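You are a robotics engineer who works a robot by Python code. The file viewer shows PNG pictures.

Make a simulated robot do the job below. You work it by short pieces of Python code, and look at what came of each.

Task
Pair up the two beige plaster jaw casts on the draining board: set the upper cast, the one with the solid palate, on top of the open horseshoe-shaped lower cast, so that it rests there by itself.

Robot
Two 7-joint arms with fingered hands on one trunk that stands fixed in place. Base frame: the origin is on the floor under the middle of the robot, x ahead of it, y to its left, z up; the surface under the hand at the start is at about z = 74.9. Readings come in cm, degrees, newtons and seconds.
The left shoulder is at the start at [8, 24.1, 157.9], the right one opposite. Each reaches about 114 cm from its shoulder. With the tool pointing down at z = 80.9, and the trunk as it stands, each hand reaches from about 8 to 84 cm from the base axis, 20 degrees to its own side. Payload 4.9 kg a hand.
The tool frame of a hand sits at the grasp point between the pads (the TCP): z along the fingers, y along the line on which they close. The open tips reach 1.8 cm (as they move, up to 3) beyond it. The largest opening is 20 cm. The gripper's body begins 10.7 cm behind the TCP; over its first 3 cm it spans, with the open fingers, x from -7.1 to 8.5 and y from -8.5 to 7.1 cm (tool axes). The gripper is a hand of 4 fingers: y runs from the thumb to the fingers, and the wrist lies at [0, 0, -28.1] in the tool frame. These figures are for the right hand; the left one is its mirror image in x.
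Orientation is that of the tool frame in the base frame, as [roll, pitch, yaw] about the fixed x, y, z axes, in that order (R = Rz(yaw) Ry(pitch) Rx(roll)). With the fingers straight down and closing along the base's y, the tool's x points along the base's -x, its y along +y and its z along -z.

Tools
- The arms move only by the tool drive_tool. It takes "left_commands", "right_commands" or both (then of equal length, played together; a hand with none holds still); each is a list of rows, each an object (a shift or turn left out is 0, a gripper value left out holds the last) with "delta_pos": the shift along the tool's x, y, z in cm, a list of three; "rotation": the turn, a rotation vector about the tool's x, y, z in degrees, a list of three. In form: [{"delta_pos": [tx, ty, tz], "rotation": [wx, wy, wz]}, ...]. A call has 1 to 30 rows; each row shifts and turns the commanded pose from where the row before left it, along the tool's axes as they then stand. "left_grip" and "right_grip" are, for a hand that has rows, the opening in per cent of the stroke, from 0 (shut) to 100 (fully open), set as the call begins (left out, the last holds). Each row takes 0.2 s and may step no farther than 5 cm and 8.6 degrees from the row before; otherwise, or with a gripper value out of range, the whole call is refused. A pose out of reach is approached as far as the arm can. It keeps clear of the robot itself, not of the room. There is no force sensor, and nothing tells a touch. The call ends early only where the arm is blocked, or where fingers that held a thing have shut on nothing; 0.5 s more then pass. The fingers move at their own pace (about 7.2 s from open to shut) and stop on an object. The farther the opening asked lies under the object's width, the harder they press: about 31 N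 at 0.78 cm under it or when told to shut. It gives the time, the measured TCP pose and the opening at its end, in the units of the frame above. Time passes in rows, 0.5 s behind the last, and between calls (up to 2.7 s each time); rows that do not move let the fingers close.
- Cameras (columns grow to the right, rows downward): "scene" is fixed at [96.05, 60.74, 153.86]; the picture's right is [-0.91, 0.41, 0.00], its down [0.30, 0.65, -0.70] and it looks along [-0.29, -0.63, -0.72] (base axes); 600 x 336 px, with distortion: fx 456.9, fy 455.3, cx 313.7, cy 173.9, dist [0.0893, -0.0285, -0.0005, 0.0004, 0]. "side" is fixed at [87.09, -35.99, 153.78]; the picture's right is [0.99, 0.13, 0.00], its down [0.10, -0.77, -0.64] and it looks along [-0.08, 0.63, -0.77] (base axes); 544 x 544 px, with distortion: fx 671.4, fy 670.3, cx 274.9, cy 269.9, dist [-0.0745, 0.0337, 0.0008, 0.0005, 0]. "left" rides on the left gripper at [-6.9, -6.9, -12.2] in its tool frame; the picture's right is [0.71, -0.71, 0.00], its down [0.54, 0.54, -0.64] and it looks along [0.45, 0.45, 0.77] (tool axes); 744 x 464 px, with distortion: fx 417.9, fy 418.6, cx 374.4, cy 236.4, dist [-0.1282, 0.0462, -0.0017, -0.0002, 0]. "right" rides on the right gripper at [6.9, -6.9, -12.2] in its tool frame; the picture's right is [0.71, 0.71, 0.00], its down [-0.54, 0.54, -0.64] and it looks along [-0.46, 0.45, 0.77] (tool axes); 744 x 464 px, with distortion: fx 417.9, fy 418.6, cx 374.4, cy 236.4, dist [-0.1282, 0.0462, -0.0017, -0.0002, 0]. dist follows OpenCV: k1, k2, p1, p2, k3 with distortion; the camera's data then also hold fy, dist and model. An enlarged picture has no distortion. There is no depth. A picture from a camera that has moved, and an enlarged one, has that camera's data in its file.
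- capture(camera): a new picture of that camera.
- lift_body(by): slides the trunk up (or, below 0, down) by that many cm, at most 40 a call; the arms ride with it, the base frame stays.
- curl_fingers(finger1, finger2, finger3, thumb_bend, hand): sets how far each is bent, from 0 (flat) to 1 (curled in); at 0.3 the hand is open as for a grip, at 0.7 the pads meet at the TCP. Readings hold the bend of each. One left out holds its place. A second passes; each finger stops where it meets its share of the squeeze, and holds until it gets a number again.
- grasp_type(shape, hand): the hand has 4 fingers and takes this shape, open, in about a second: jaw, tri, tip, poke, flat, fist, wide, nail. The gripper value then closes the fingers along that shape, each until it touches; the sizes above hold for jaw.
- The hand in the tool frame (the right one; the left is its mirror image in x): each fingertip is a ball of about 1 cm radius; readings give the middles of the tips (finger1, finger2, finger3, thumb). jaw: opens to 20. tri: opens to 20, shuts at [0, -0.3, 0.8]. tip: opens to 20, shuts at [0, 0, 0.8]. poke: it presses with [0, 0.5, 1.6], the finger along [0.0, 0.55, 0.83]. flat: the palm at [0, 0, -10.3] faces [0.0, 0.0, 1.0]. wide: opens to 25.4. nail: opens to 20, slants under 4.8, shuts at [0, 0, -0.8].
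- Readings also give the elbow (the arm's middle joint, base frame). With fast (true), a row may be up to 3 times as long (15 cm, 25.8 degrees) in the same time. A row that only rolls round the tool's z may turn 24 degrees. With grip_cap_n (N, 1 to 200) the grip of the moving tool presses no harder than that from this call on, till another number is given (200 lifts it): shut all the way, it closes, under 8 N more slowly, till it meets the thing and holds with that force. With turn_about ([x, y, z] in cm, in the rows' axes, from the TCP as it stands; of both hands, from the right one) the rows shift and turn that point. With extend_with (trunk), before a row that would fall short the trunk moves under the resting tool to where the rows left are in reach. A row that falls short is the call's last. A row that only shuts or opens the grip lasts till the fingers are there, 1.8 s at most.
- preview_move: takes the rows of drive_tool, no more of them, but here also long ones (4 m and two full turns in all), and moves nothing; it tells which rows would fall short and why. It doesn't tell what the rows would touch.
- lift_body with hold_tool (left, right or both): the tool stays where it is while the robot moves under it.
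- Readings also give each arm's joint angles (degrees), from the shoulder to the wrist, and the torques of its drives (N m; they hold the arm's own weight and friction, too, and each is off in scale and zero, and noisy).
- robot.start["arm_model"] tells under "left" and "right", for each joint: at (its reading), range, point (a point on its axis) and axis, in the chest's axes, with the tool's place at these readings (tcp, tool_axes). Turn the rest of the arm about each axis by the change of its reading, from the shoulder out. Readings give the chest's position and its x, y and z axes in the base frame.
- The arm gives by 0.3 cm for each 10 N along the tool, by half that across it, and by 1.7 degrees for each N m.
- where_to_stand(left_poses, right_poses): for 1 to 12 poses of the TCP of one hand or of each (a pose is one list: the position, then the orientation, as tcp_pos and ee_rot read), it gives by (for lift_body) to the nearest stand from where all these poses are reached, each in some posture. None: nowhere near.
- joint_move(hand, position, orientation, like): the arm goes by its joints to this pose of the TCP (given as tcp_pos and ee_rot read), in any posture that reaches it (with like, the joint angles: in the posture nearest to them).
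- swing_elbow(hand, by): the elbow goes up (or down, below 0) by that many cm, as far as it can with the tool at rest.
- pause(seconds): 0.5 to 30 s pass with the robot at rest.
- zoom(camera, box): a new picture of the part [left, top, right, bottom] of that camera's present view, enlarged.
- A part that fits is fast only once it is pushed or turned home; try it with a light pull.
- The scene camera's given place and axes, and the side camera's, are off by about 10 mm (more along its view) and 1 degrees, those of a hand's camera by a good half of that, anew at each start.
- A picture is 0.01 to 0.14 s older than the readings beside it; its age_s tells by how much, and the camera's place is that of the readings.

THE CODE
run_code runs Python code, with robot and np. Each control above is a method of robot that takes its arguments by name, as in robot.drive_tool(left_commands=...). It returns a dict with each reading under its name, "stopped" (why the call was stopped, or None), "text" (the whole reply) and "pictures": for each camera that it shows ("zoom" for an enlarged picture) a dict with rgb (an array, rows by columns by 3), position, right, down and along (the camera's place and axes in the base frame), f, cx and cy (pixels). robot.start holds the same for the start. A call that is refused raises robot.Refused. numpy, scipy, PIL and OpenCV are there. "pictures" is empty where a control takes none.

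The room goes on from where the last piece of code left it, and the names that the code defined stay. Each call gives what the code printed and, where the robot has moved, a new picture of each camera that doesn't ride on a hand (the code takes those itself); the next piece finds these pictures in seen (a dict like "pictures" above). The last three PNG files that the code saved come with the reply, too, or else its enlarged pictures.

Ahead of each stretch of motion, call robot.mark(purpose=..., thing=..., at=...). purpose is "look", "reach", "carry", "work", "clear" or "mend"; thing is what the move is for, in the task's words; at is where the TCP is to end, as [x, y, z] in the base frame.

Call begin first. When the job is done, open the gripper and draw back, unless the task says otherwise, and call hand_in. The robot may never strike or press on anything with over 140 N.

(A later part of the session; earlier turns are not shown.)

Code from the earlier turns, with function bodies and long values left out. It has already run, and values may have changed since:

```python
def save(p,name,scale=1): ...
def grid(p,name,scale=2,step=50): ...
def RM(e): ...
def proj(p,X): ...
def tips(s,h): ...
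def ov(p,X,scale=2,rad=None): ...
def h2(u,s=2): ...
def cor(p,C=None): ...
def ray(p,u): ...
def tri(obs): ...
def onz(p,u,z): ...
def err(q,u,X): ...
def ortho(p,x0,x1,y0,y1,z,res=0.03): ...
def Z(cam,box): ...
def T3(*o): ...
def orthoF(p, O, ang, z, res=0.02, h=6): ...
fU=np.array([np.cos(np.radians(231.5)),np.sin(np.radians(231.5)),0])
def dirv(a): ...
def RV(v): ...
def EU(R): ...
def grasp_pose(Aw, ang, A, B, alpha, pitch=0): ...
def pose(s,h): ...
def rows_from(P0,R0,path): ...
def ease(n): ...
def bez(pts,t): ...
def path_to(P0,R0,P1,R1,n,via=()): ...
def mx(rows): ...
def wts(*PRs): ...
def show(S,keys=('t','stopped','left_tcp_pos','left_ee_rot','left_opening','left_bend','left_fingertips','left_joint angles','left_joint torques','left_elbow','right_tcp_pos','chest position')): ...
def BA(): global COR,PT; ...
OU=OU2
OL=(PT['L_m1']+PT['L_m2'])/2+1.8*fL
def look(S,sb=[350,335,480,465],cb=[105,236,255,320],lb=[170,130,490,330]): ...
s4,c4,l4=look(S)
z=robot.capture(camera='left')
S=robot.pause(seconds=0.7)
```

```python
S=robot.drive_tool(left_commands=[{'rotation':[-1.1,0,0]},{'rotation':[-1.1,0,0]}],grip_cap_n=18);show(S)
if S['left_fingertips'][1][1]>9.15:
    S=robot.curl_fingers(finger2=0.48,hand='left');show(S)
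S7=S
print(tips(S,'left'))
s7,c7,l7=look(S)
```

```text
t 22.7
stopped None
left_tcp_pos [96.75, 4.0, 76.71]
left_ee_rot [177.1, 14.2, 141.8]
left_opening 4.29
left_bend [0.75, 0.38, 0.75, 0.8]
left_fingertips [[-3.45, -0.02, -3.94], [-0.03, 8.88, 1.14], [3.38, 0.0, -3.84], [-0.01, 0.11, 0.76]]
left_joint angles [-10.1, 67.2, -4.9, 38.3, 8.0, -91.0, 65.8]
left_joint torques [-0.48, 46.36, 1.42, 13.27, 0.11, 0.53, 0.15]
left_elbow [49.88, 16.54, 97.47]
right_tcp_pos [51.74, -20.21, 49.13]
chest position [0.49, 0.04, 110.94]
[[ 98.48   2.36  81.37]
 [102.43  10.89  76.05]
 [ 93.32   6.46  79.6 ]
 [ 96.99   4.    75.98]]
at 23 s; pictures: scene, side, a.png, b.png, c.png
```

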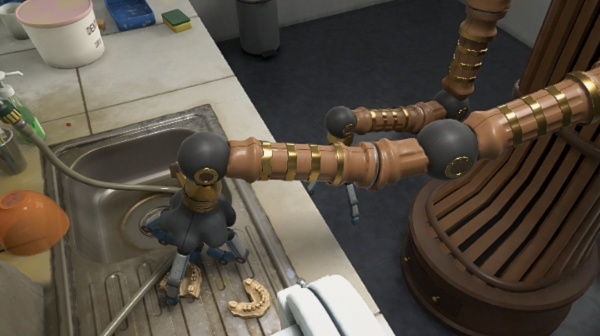

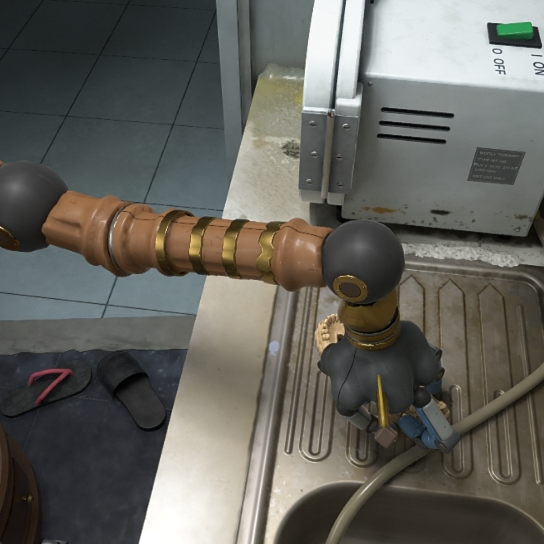

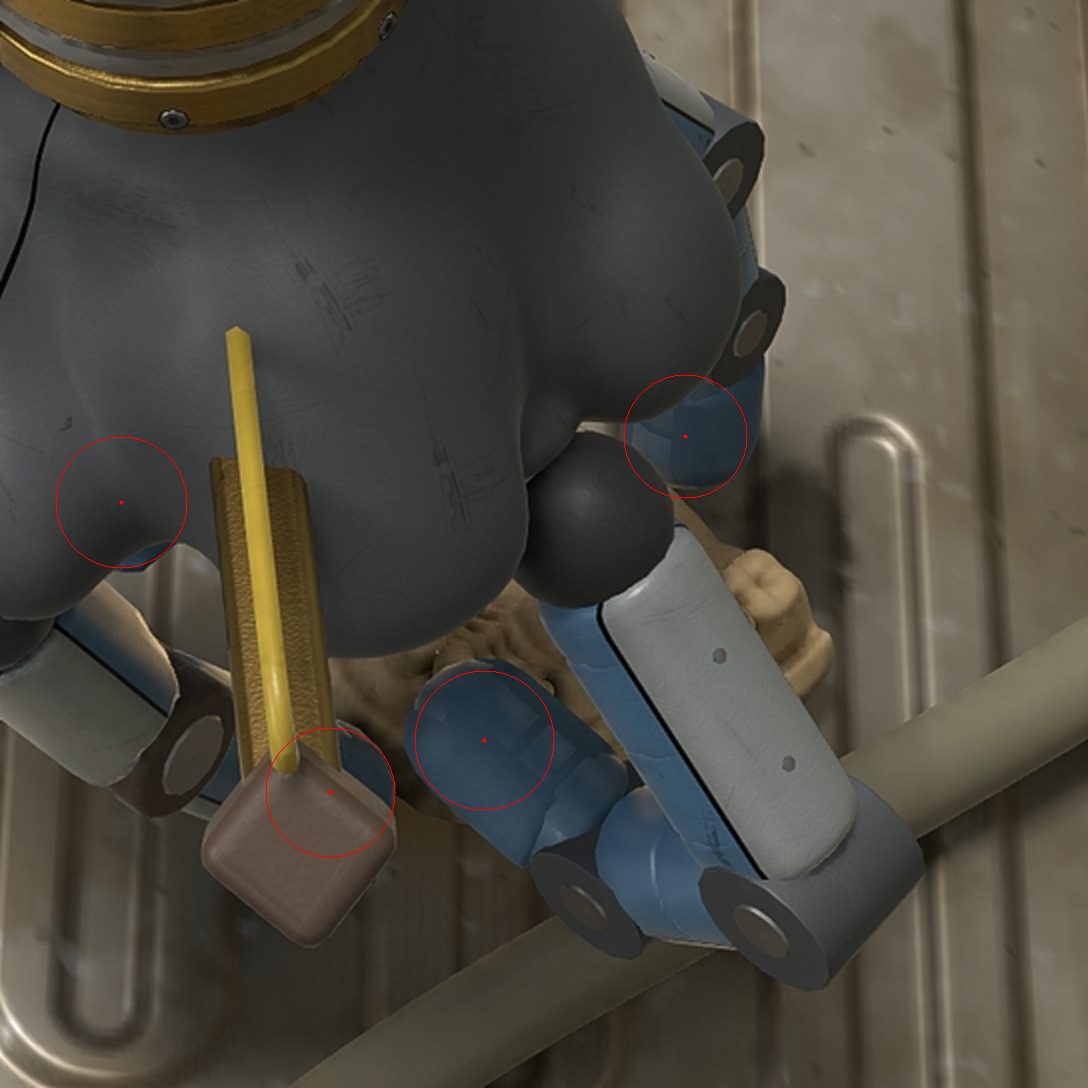

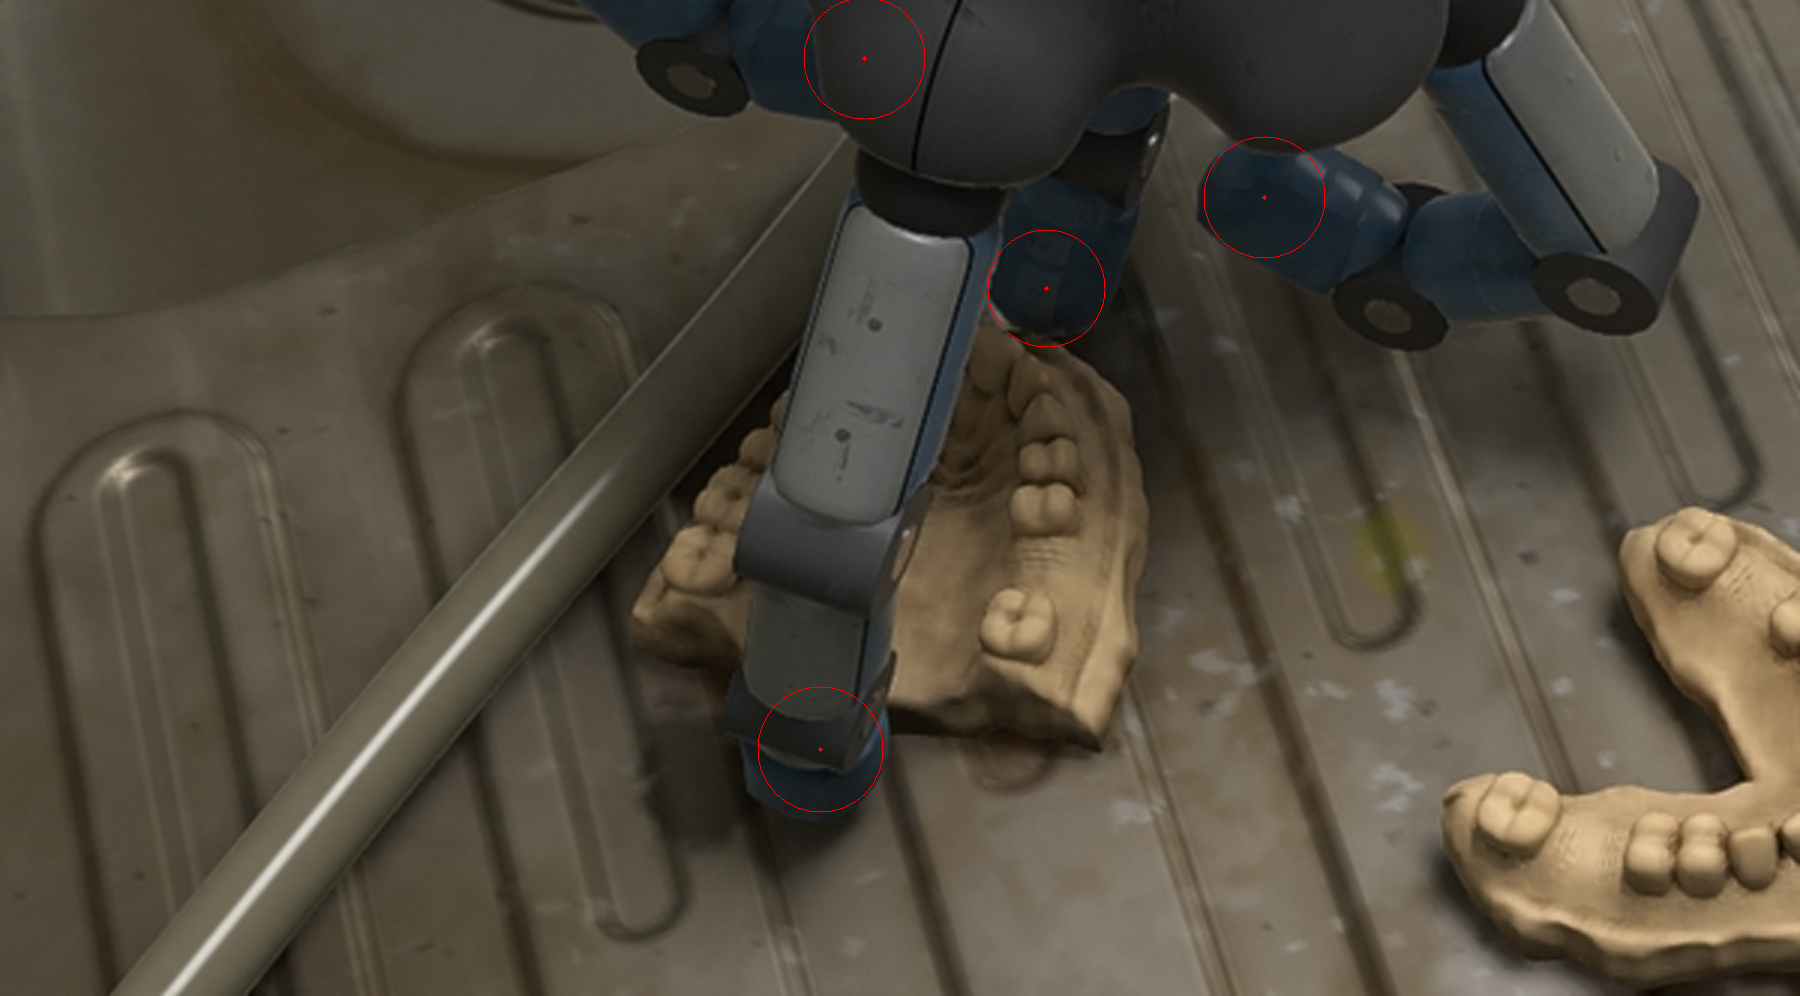

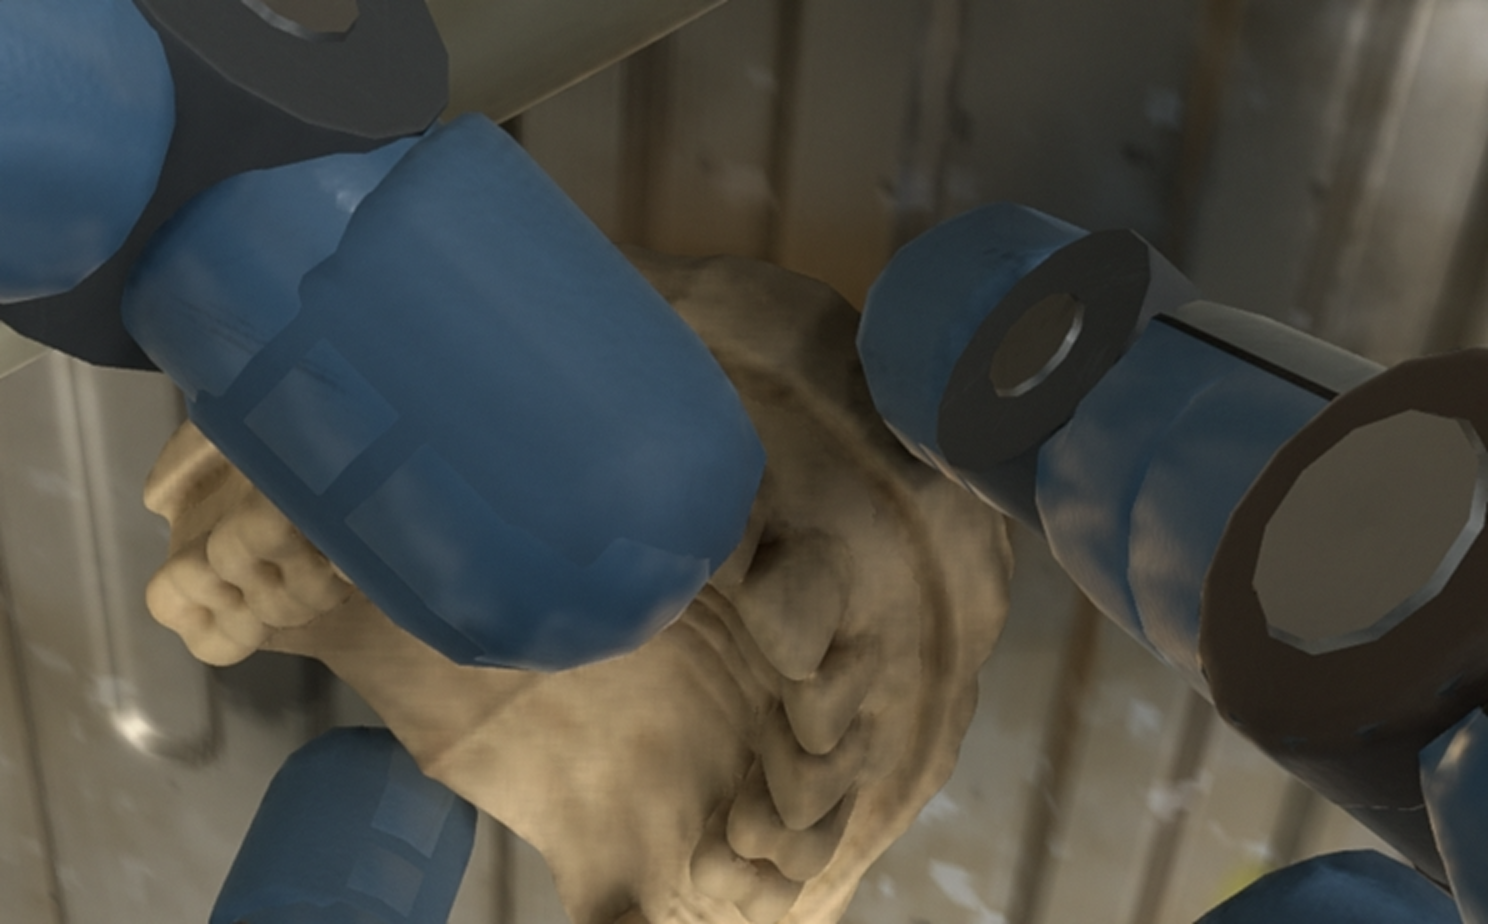

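```python
PL,RL=pose(S,'left')
def castR(ang,pitch=0,roll=0):
    f=dirv(ang); u=np.array([0,0,1.]); l=np.cross(u,f)
    return np.c_[f,l,u]@RV([0,-pitch,0])@RV([roll,0,0])
Oc=np.r_[(OU+0.1*fU)[:2],74.97]; Rc=castR(231.9)
Ot=RL.T@(Oc-PL); Rt=RL.T@Rc
Oc0=np.r_[OU[:2],74.97];Rc0=castR(231.6)
UM={k:Rc0.T@(PT[k]-Oc0) for k in PT if k[0]=='U'}
def tool_for(O,R): 
    Rw=R@Rt.T; return O-Rw@Ot,Rw
sh=np.array([7.9,24.0,111])
for pitch in (0,3,5,7):
    P,R=tool_for(np.r_[OL[:2],77.85],castR(128.6,pitch));W=P+R@[0,0,-28.1]
    print(pitch,P,EU(R),W,np.linalg.norm(W-sh),'cam',P+R@[-6.9,-6.9,-12.2],'palm',P+R@[0,0,-12],'kn',P+R@[9.1,0,-5.5],'thumbbase',P+R@[0,-5.5,-11])
print('now',np.linalg.norm(PL+RL@[0,0,-28.1]-sh))
Pp,Rp=tool_for(np.r_[OL[:2],77.85],castR(128.6,5))
robot.mark(purpose='carry',thing='upper cast',at=[float(v) for v in Pp])
P1=PL+[-0.8,0.6,5.0]
S=robot.drive_tool(left_commands=rows_from(PL,RL,path_to(PL,RL,P1,RL,7,via=[PL+[0,0,3.5]])));show(S);S8=S
s8,c8,l8=look(S,sb=[350,315,480,445],cb=[100,222,250,306])
```

```text
0 [86.75 21.19 79.59] [177.1  14.2  38.5] [ 91.25  26.59 106.8 ] 83.49991480273025 cam [79.11 24.71 92.76] palm [88.67 23.49 91.21] kn [94.54 27.74 82.68] thumbbase [85.04 27.56 89.97]
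3 [86.81 21.11 79.85] [-179.81   14.19   39.26] [ 92.2   25.4  107.09] 84.40654018584154 cam [79.61 24.08 93.39] palm [89.12 22.94 91.49] kn [94.7  27.53 82.95] thumbbase [85.45 27.05 90.53]
5 [86.86 21.05 80.02] [-177.74   14.15   39.76] [ 92.84  24.6  107.25] 85.0280816684443 cam [79.95 23.66 93.79] palm [89.41 22.57 91.65] kn [94.81 27.39 83.13] thumbbase [85.73 26.7  90.89]
7 [86.91 20.99 80.19] [-175.68   14.1    40.27] [ 93.48  23.79 107.37] 85.66210528469875 cam [80.31 23.21 94.17] palm [89.72 22.19 91.8 ] kn [94.93 27.25 83.29] thumbbase [86.01 26.34 91.23]
now 84.56186802256224
t 24.3
stopped None
left_tcp_pos [95.86, 4.53, 81.63]
left_ee_rot [177.1, 14.4, 141.6]
left_opening 4.24
left_bend [0.75, 0.4, 0.75, 0.81]
left_fingertips [[-3.45, -0.02, -3.94], [-0.02, 8.42, 1.29], [3.38, 0.0, -3.84], [-0.01, 0.11, 0.76]]
left_joint angles [-9.7, 67.5, -4.6, 44.5, 8.0, -97.4, 66.1]
left_joint torques [-0.1, 47.97, 1.28, 13.48, -0.06, 0.54, 0.25]
left_elbow [50.01, 16.54, 97.39]
right_tcp_pos [51.75, -20.21, 49.12]
chest position [0.52, 0.05, 110.93]
at 24 s; pictures: scene, side, a.png, b.png, c.png
```

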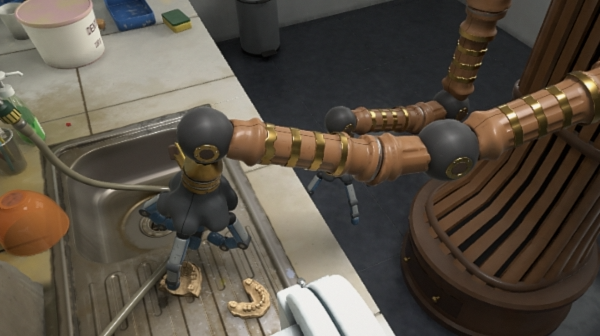

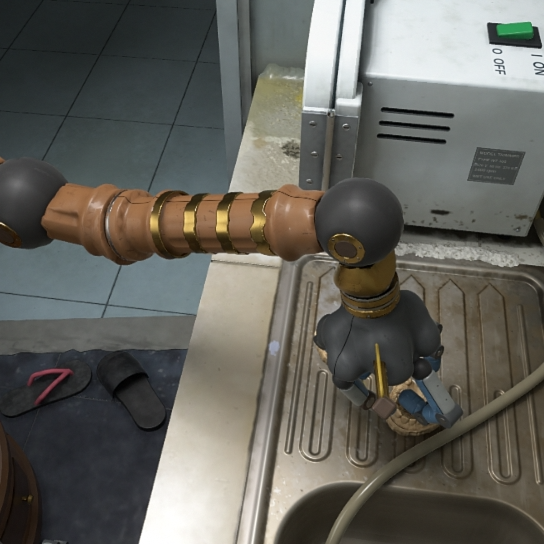

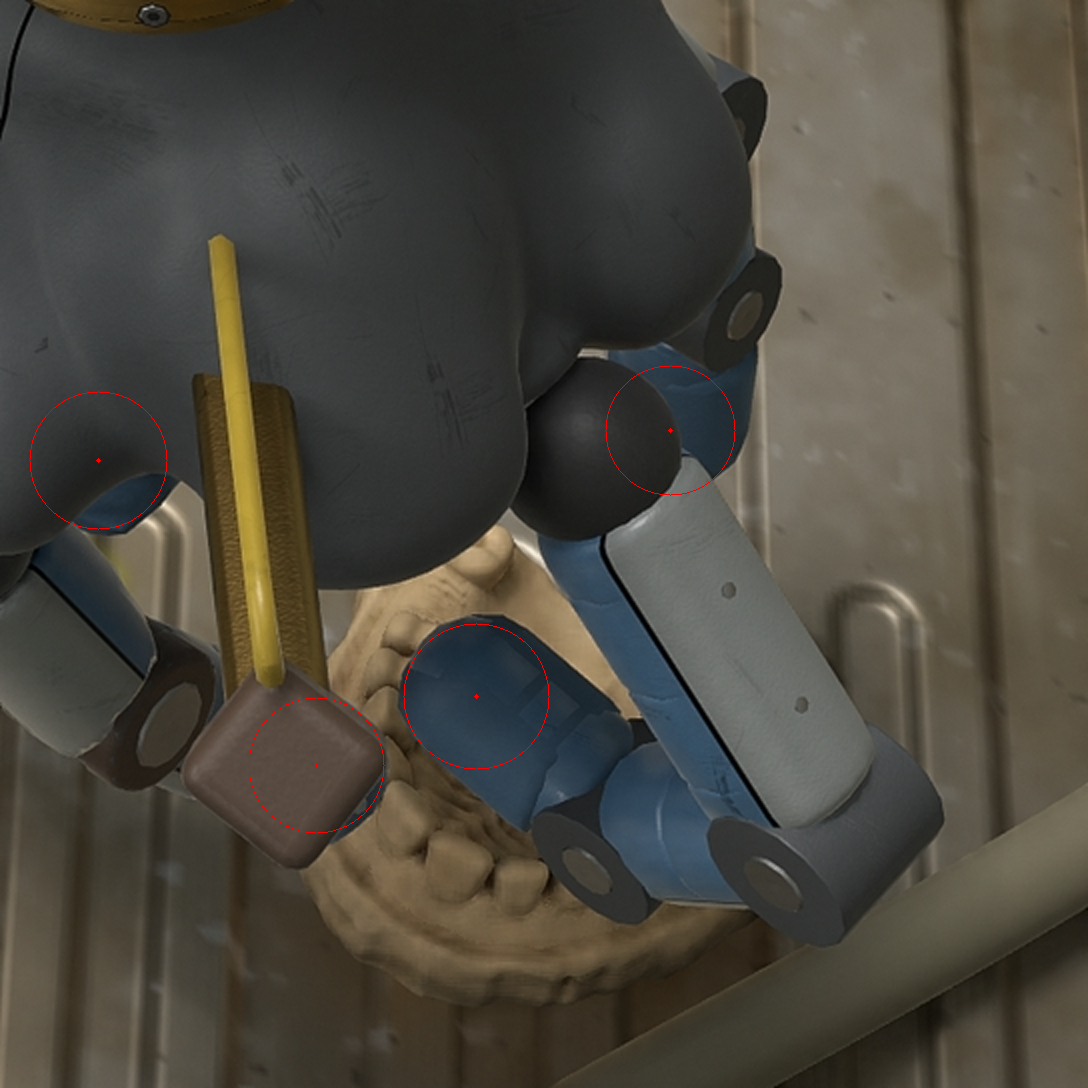

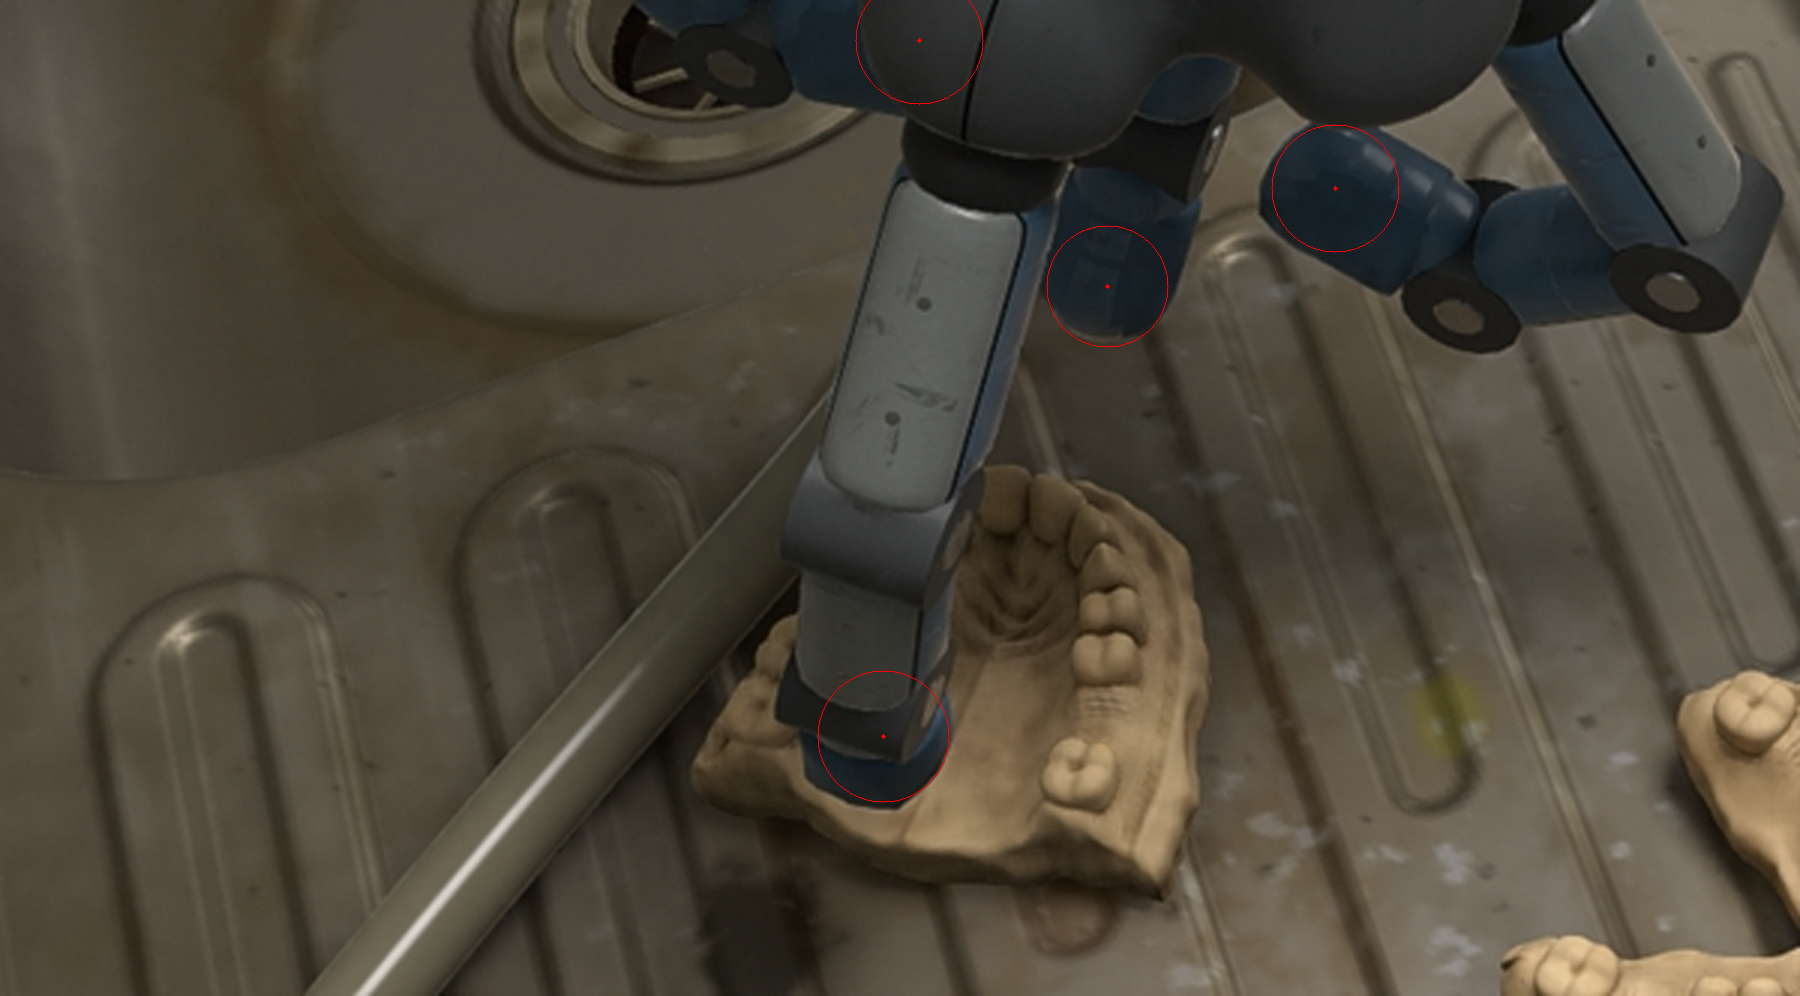

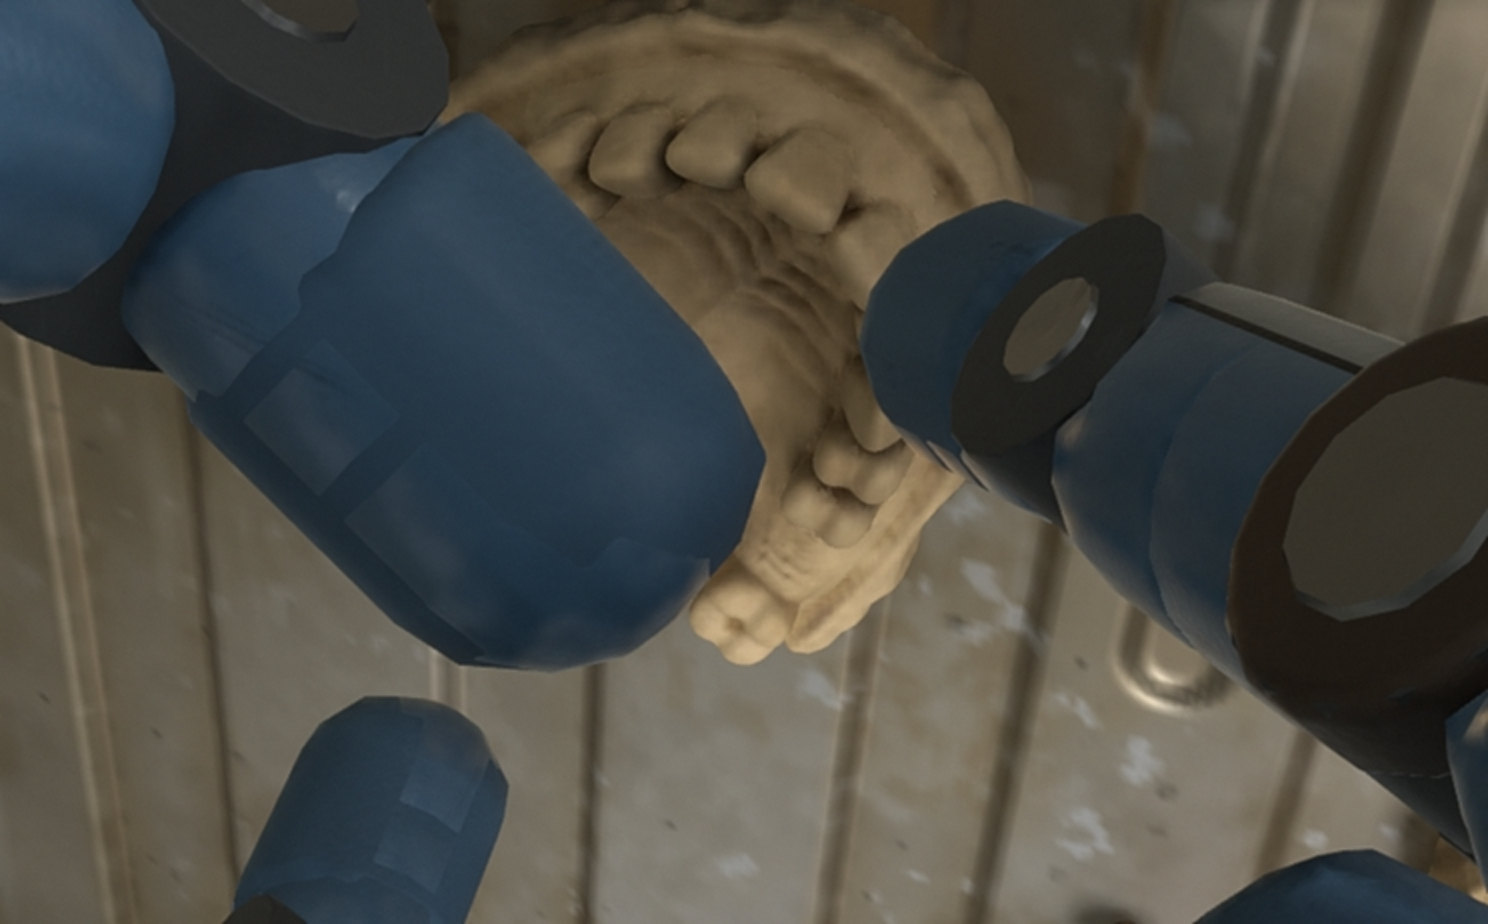

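```python
for nm,u0,u1,z in [('mA',(1012,628),(1077,768),77.49),('cA',(1095,755),(1160,897),75.1),('cB',(632,618),(696,768),76.3),('pm',(1042,508),(1106,649),77.6)]:
    a=onz(c4,h2(u0,3),z);b=onz(c8,h2(u1,3),z);print(nm,a,b,b-a)
c8z=Z('scene',[130,250,230,306]); s8z=Z('side',[372,365,462,455]); l8z=Z('left',[240,100,440,225])
grid(c8z,'a.png');grid(s8z,'b.png');grid(l8z,'c.png')
```

```text
mA [99.1  11.02 77.49] [98.91 10.66 77.49] [-0.19 -0.37  0.  ]
cA [98.57 12.25 75.1 ] [98.38 11.93 75.1 ] [-0.19 -0.33  0.  ]
cB [104.59   7.47  76.3 ] [104.46   7.26  76.3 ] [-0.13 -0.21  0.  ]
pm [98.12  9.19 77.6 ] [97.93  8.83 77.6 ] [-0.18 -0.37  0.  ]
at 24 s; pictures: a.png, b.png, c.png
```

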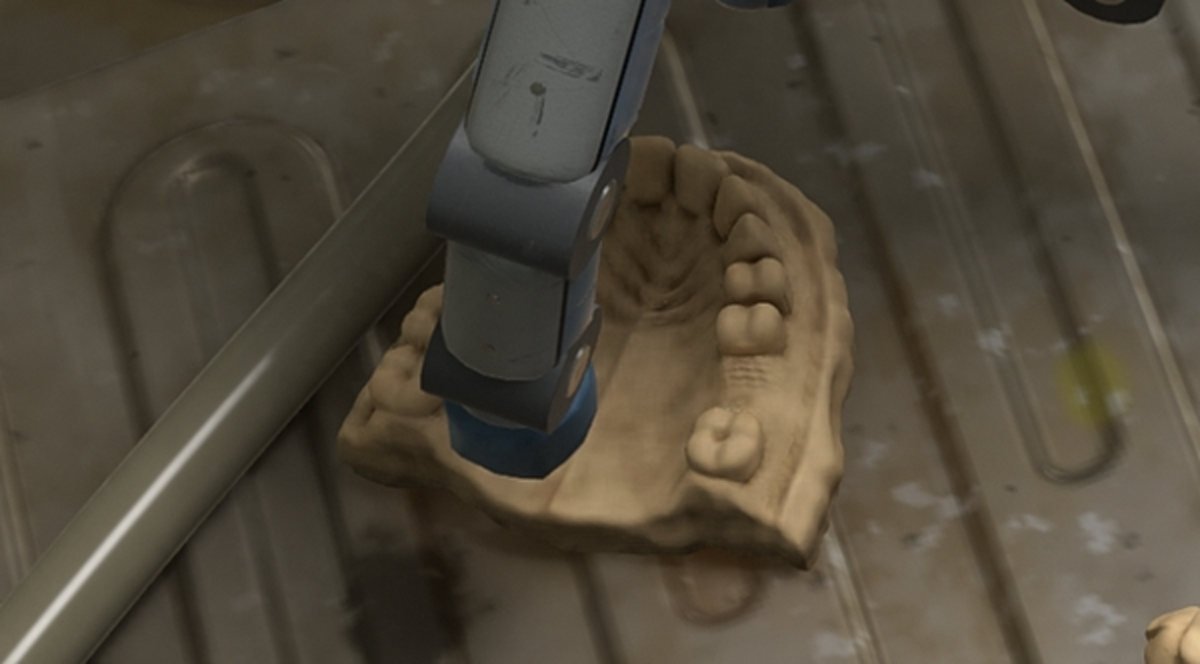

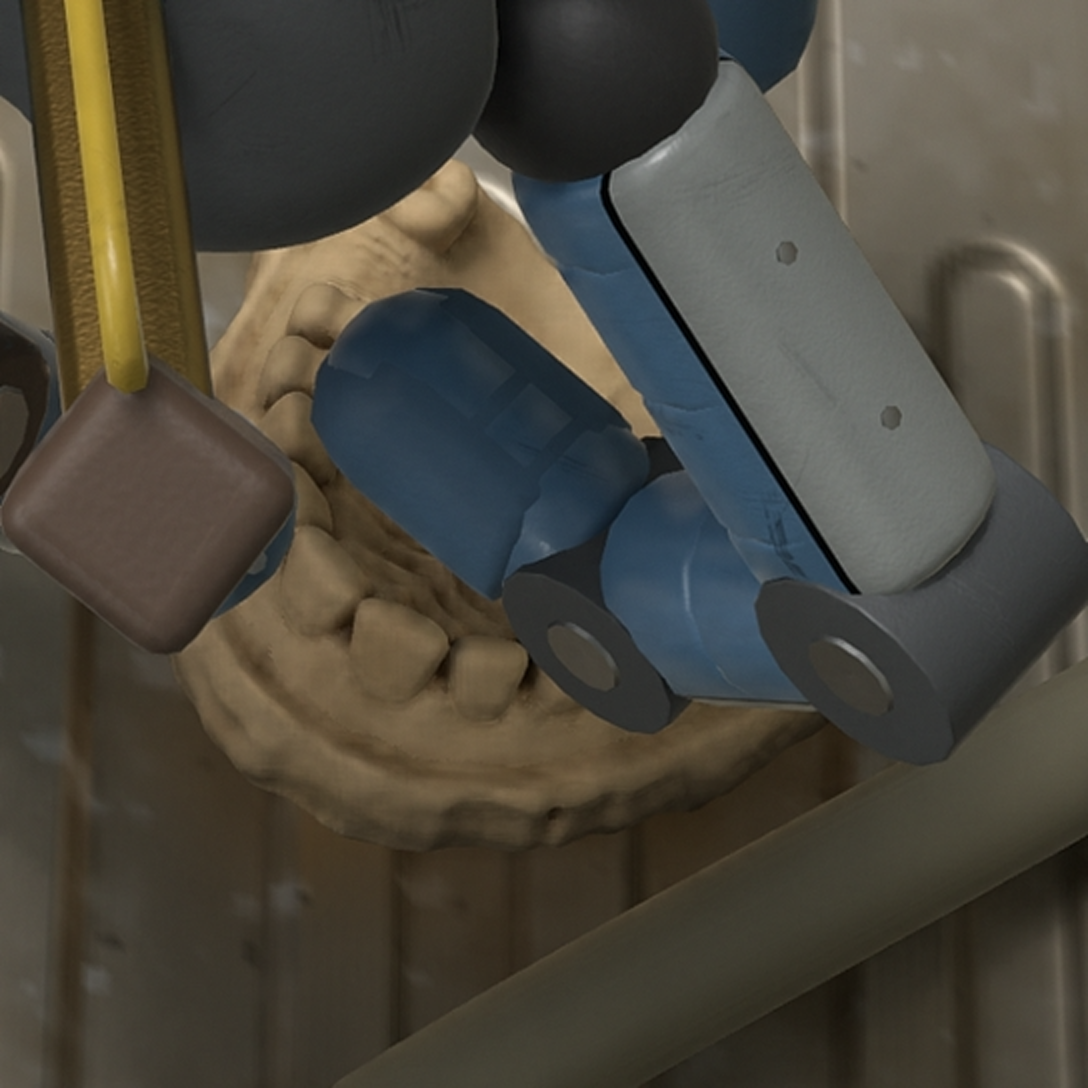

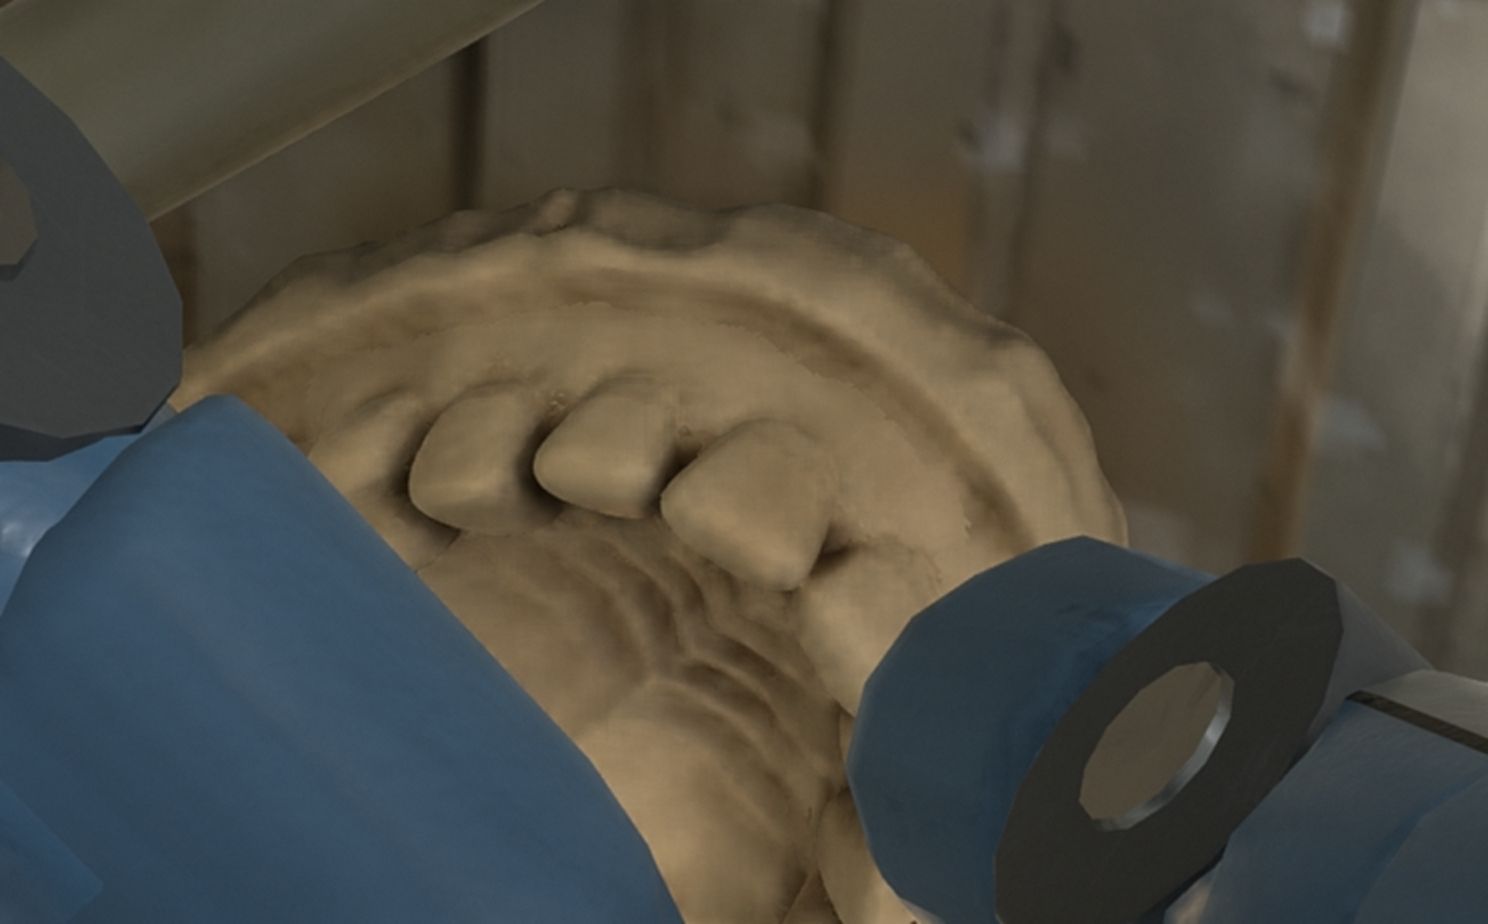

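```python
OU1=np.array([99.94,7.62,74.97]);hU=232.8
A=np.array([0,.15,.75]);B=np.array([0,8.95,1.2+0.06])
Aw=OU1+5.08*dirv(hU)+0.55*dirv(hU+90);Aw[2]=75.76
Pg,Rg=grasp_pose(Aw,236.9,A,B,14)
print(Pg,EU(Rg),Pg+Rg@[0,8.95,1.2],Pg+Rg@[0,10.3,.9],np.linalg.norm(Pg+Rg@[0,0,-28.1]-sh))
robot.mark(purpose='mend',thing='upper cast',at=[float(v) for v in Pg])
S=robot.curl_fingers(finger2=0.32,hand='left');show(S)
assert S['left_fingertips'][1][1]>10.2
PL,RL=pose(S,'left')
print('start est',PL,np.array(S7['left_tcp_pos'])+[-.8,.6,5],S8['left_tcp_pos'])
PL=(PL+np.array(S7['left_tcp_pos'])+[-.8,.6,5])/2
path=path_to(PL,RL,Pg,Rg,8,via=[Pg+0.9*dirv(237)+[0,0,4],Pg+0.7*dirv(237)+[0,0,1.5]])
for P,R in path: print(P+R@A,P+R@[0,10.54,.83])
S=robot.drive_tool(left_commands=rows_from(PL,RL,path),grip_cap_n=200);show(S);S9=S
print(tips(S,'left'))
s9,c9,l9=look(S)
```

```text
[97.05  3.18 76.48] [176.68  14.   146.9 ] [102.11  10.63  75.82] [102.76  11.79  76.18] 84.93488923372911
t 25.4
stopped None
left_tcp_pos [95.87, 4.53, 81.6]
left_ee_rot [177.1, 14.4, 141.6]
left_opening 4.24
left_bend [0.75, 0.32, 0.75, 0.81]
left_fingertips [[-3.45, -0.02, -3.94], [-0.05, 10.52, 0.82], [3.38, 0.0, -3.84], [-0.01, 0.11, 0.76]]
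left_joint angles [-9.7, 67.6, -4.6, 44.4, 7.9, -97.3, 66.1]
left_joint torques [0.43, 47.89, 0.72, 13.81, -0.02, 0.52, 0.12]
left_elbow [50.23, 16.41, 97.75]
right_tcp_pos [51.74, -20.21, 49.12]
chest position [0.52, 0.05, 110.93]
start est [95.87  4.53 81.6 ] [95.95  4.6  81.71] [95.86, 4.53, 81.63]
[96.24  4.36 80.8 ] [102.57  12.59  81.23]
[96.42  3.8  80.34] [102.67  12.09  80.78]
[96.64  3.23 79.54] [102.76  11.61  79.99]
[96.84  2.9  78.47] [102.81  11.39  78.94]
[97.01  2.86 77.37] [102.82  11.46  77.85]
[97.16  3.01 76.48] [102.84  11.7   76.97]
[97.26  3.17 75.94] [102.86  11.92  76.44]
[97.31  3.24 75.76] [102.87  12.    76.27]
t 27.2
stopped None
left_tcp_pos [97.14, 3.11, 76.73]
left_ee_rot [176.7, 14.2, 146.7]
left_opening 4.23
left_bend [0.75, 0.32, 0.75, 0.82]
left_fingertips [[-3.45, -0.02, -3.94], [-0.05, 10.52, 0.82], [3.38, 0.0, -3.84], [0.04, 0.14, 0.7]]
left_joint angles [-11.4, 68.1, -4.6, 36.3, 5.8, -89.6, 71.5]
left_joint torques [1.57, 45.56, 1.6, 12.51, -0.36, 0.52, 0.07]
left_elbow [50.32, 15.31, 98.05]
right_tcp_pos [51.72, -20.23, 49.14]
chest position [0.48, 0.03, 110.94]
[[ 98.99   1.6   81.39]
 [103.02  11.87  76.54]
 [ 93.49   5.24  79.62]
 [ 97.35   3.19  76.05]]
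at 27 s; pictures: scene, side, a.png, b.png, c.png
```

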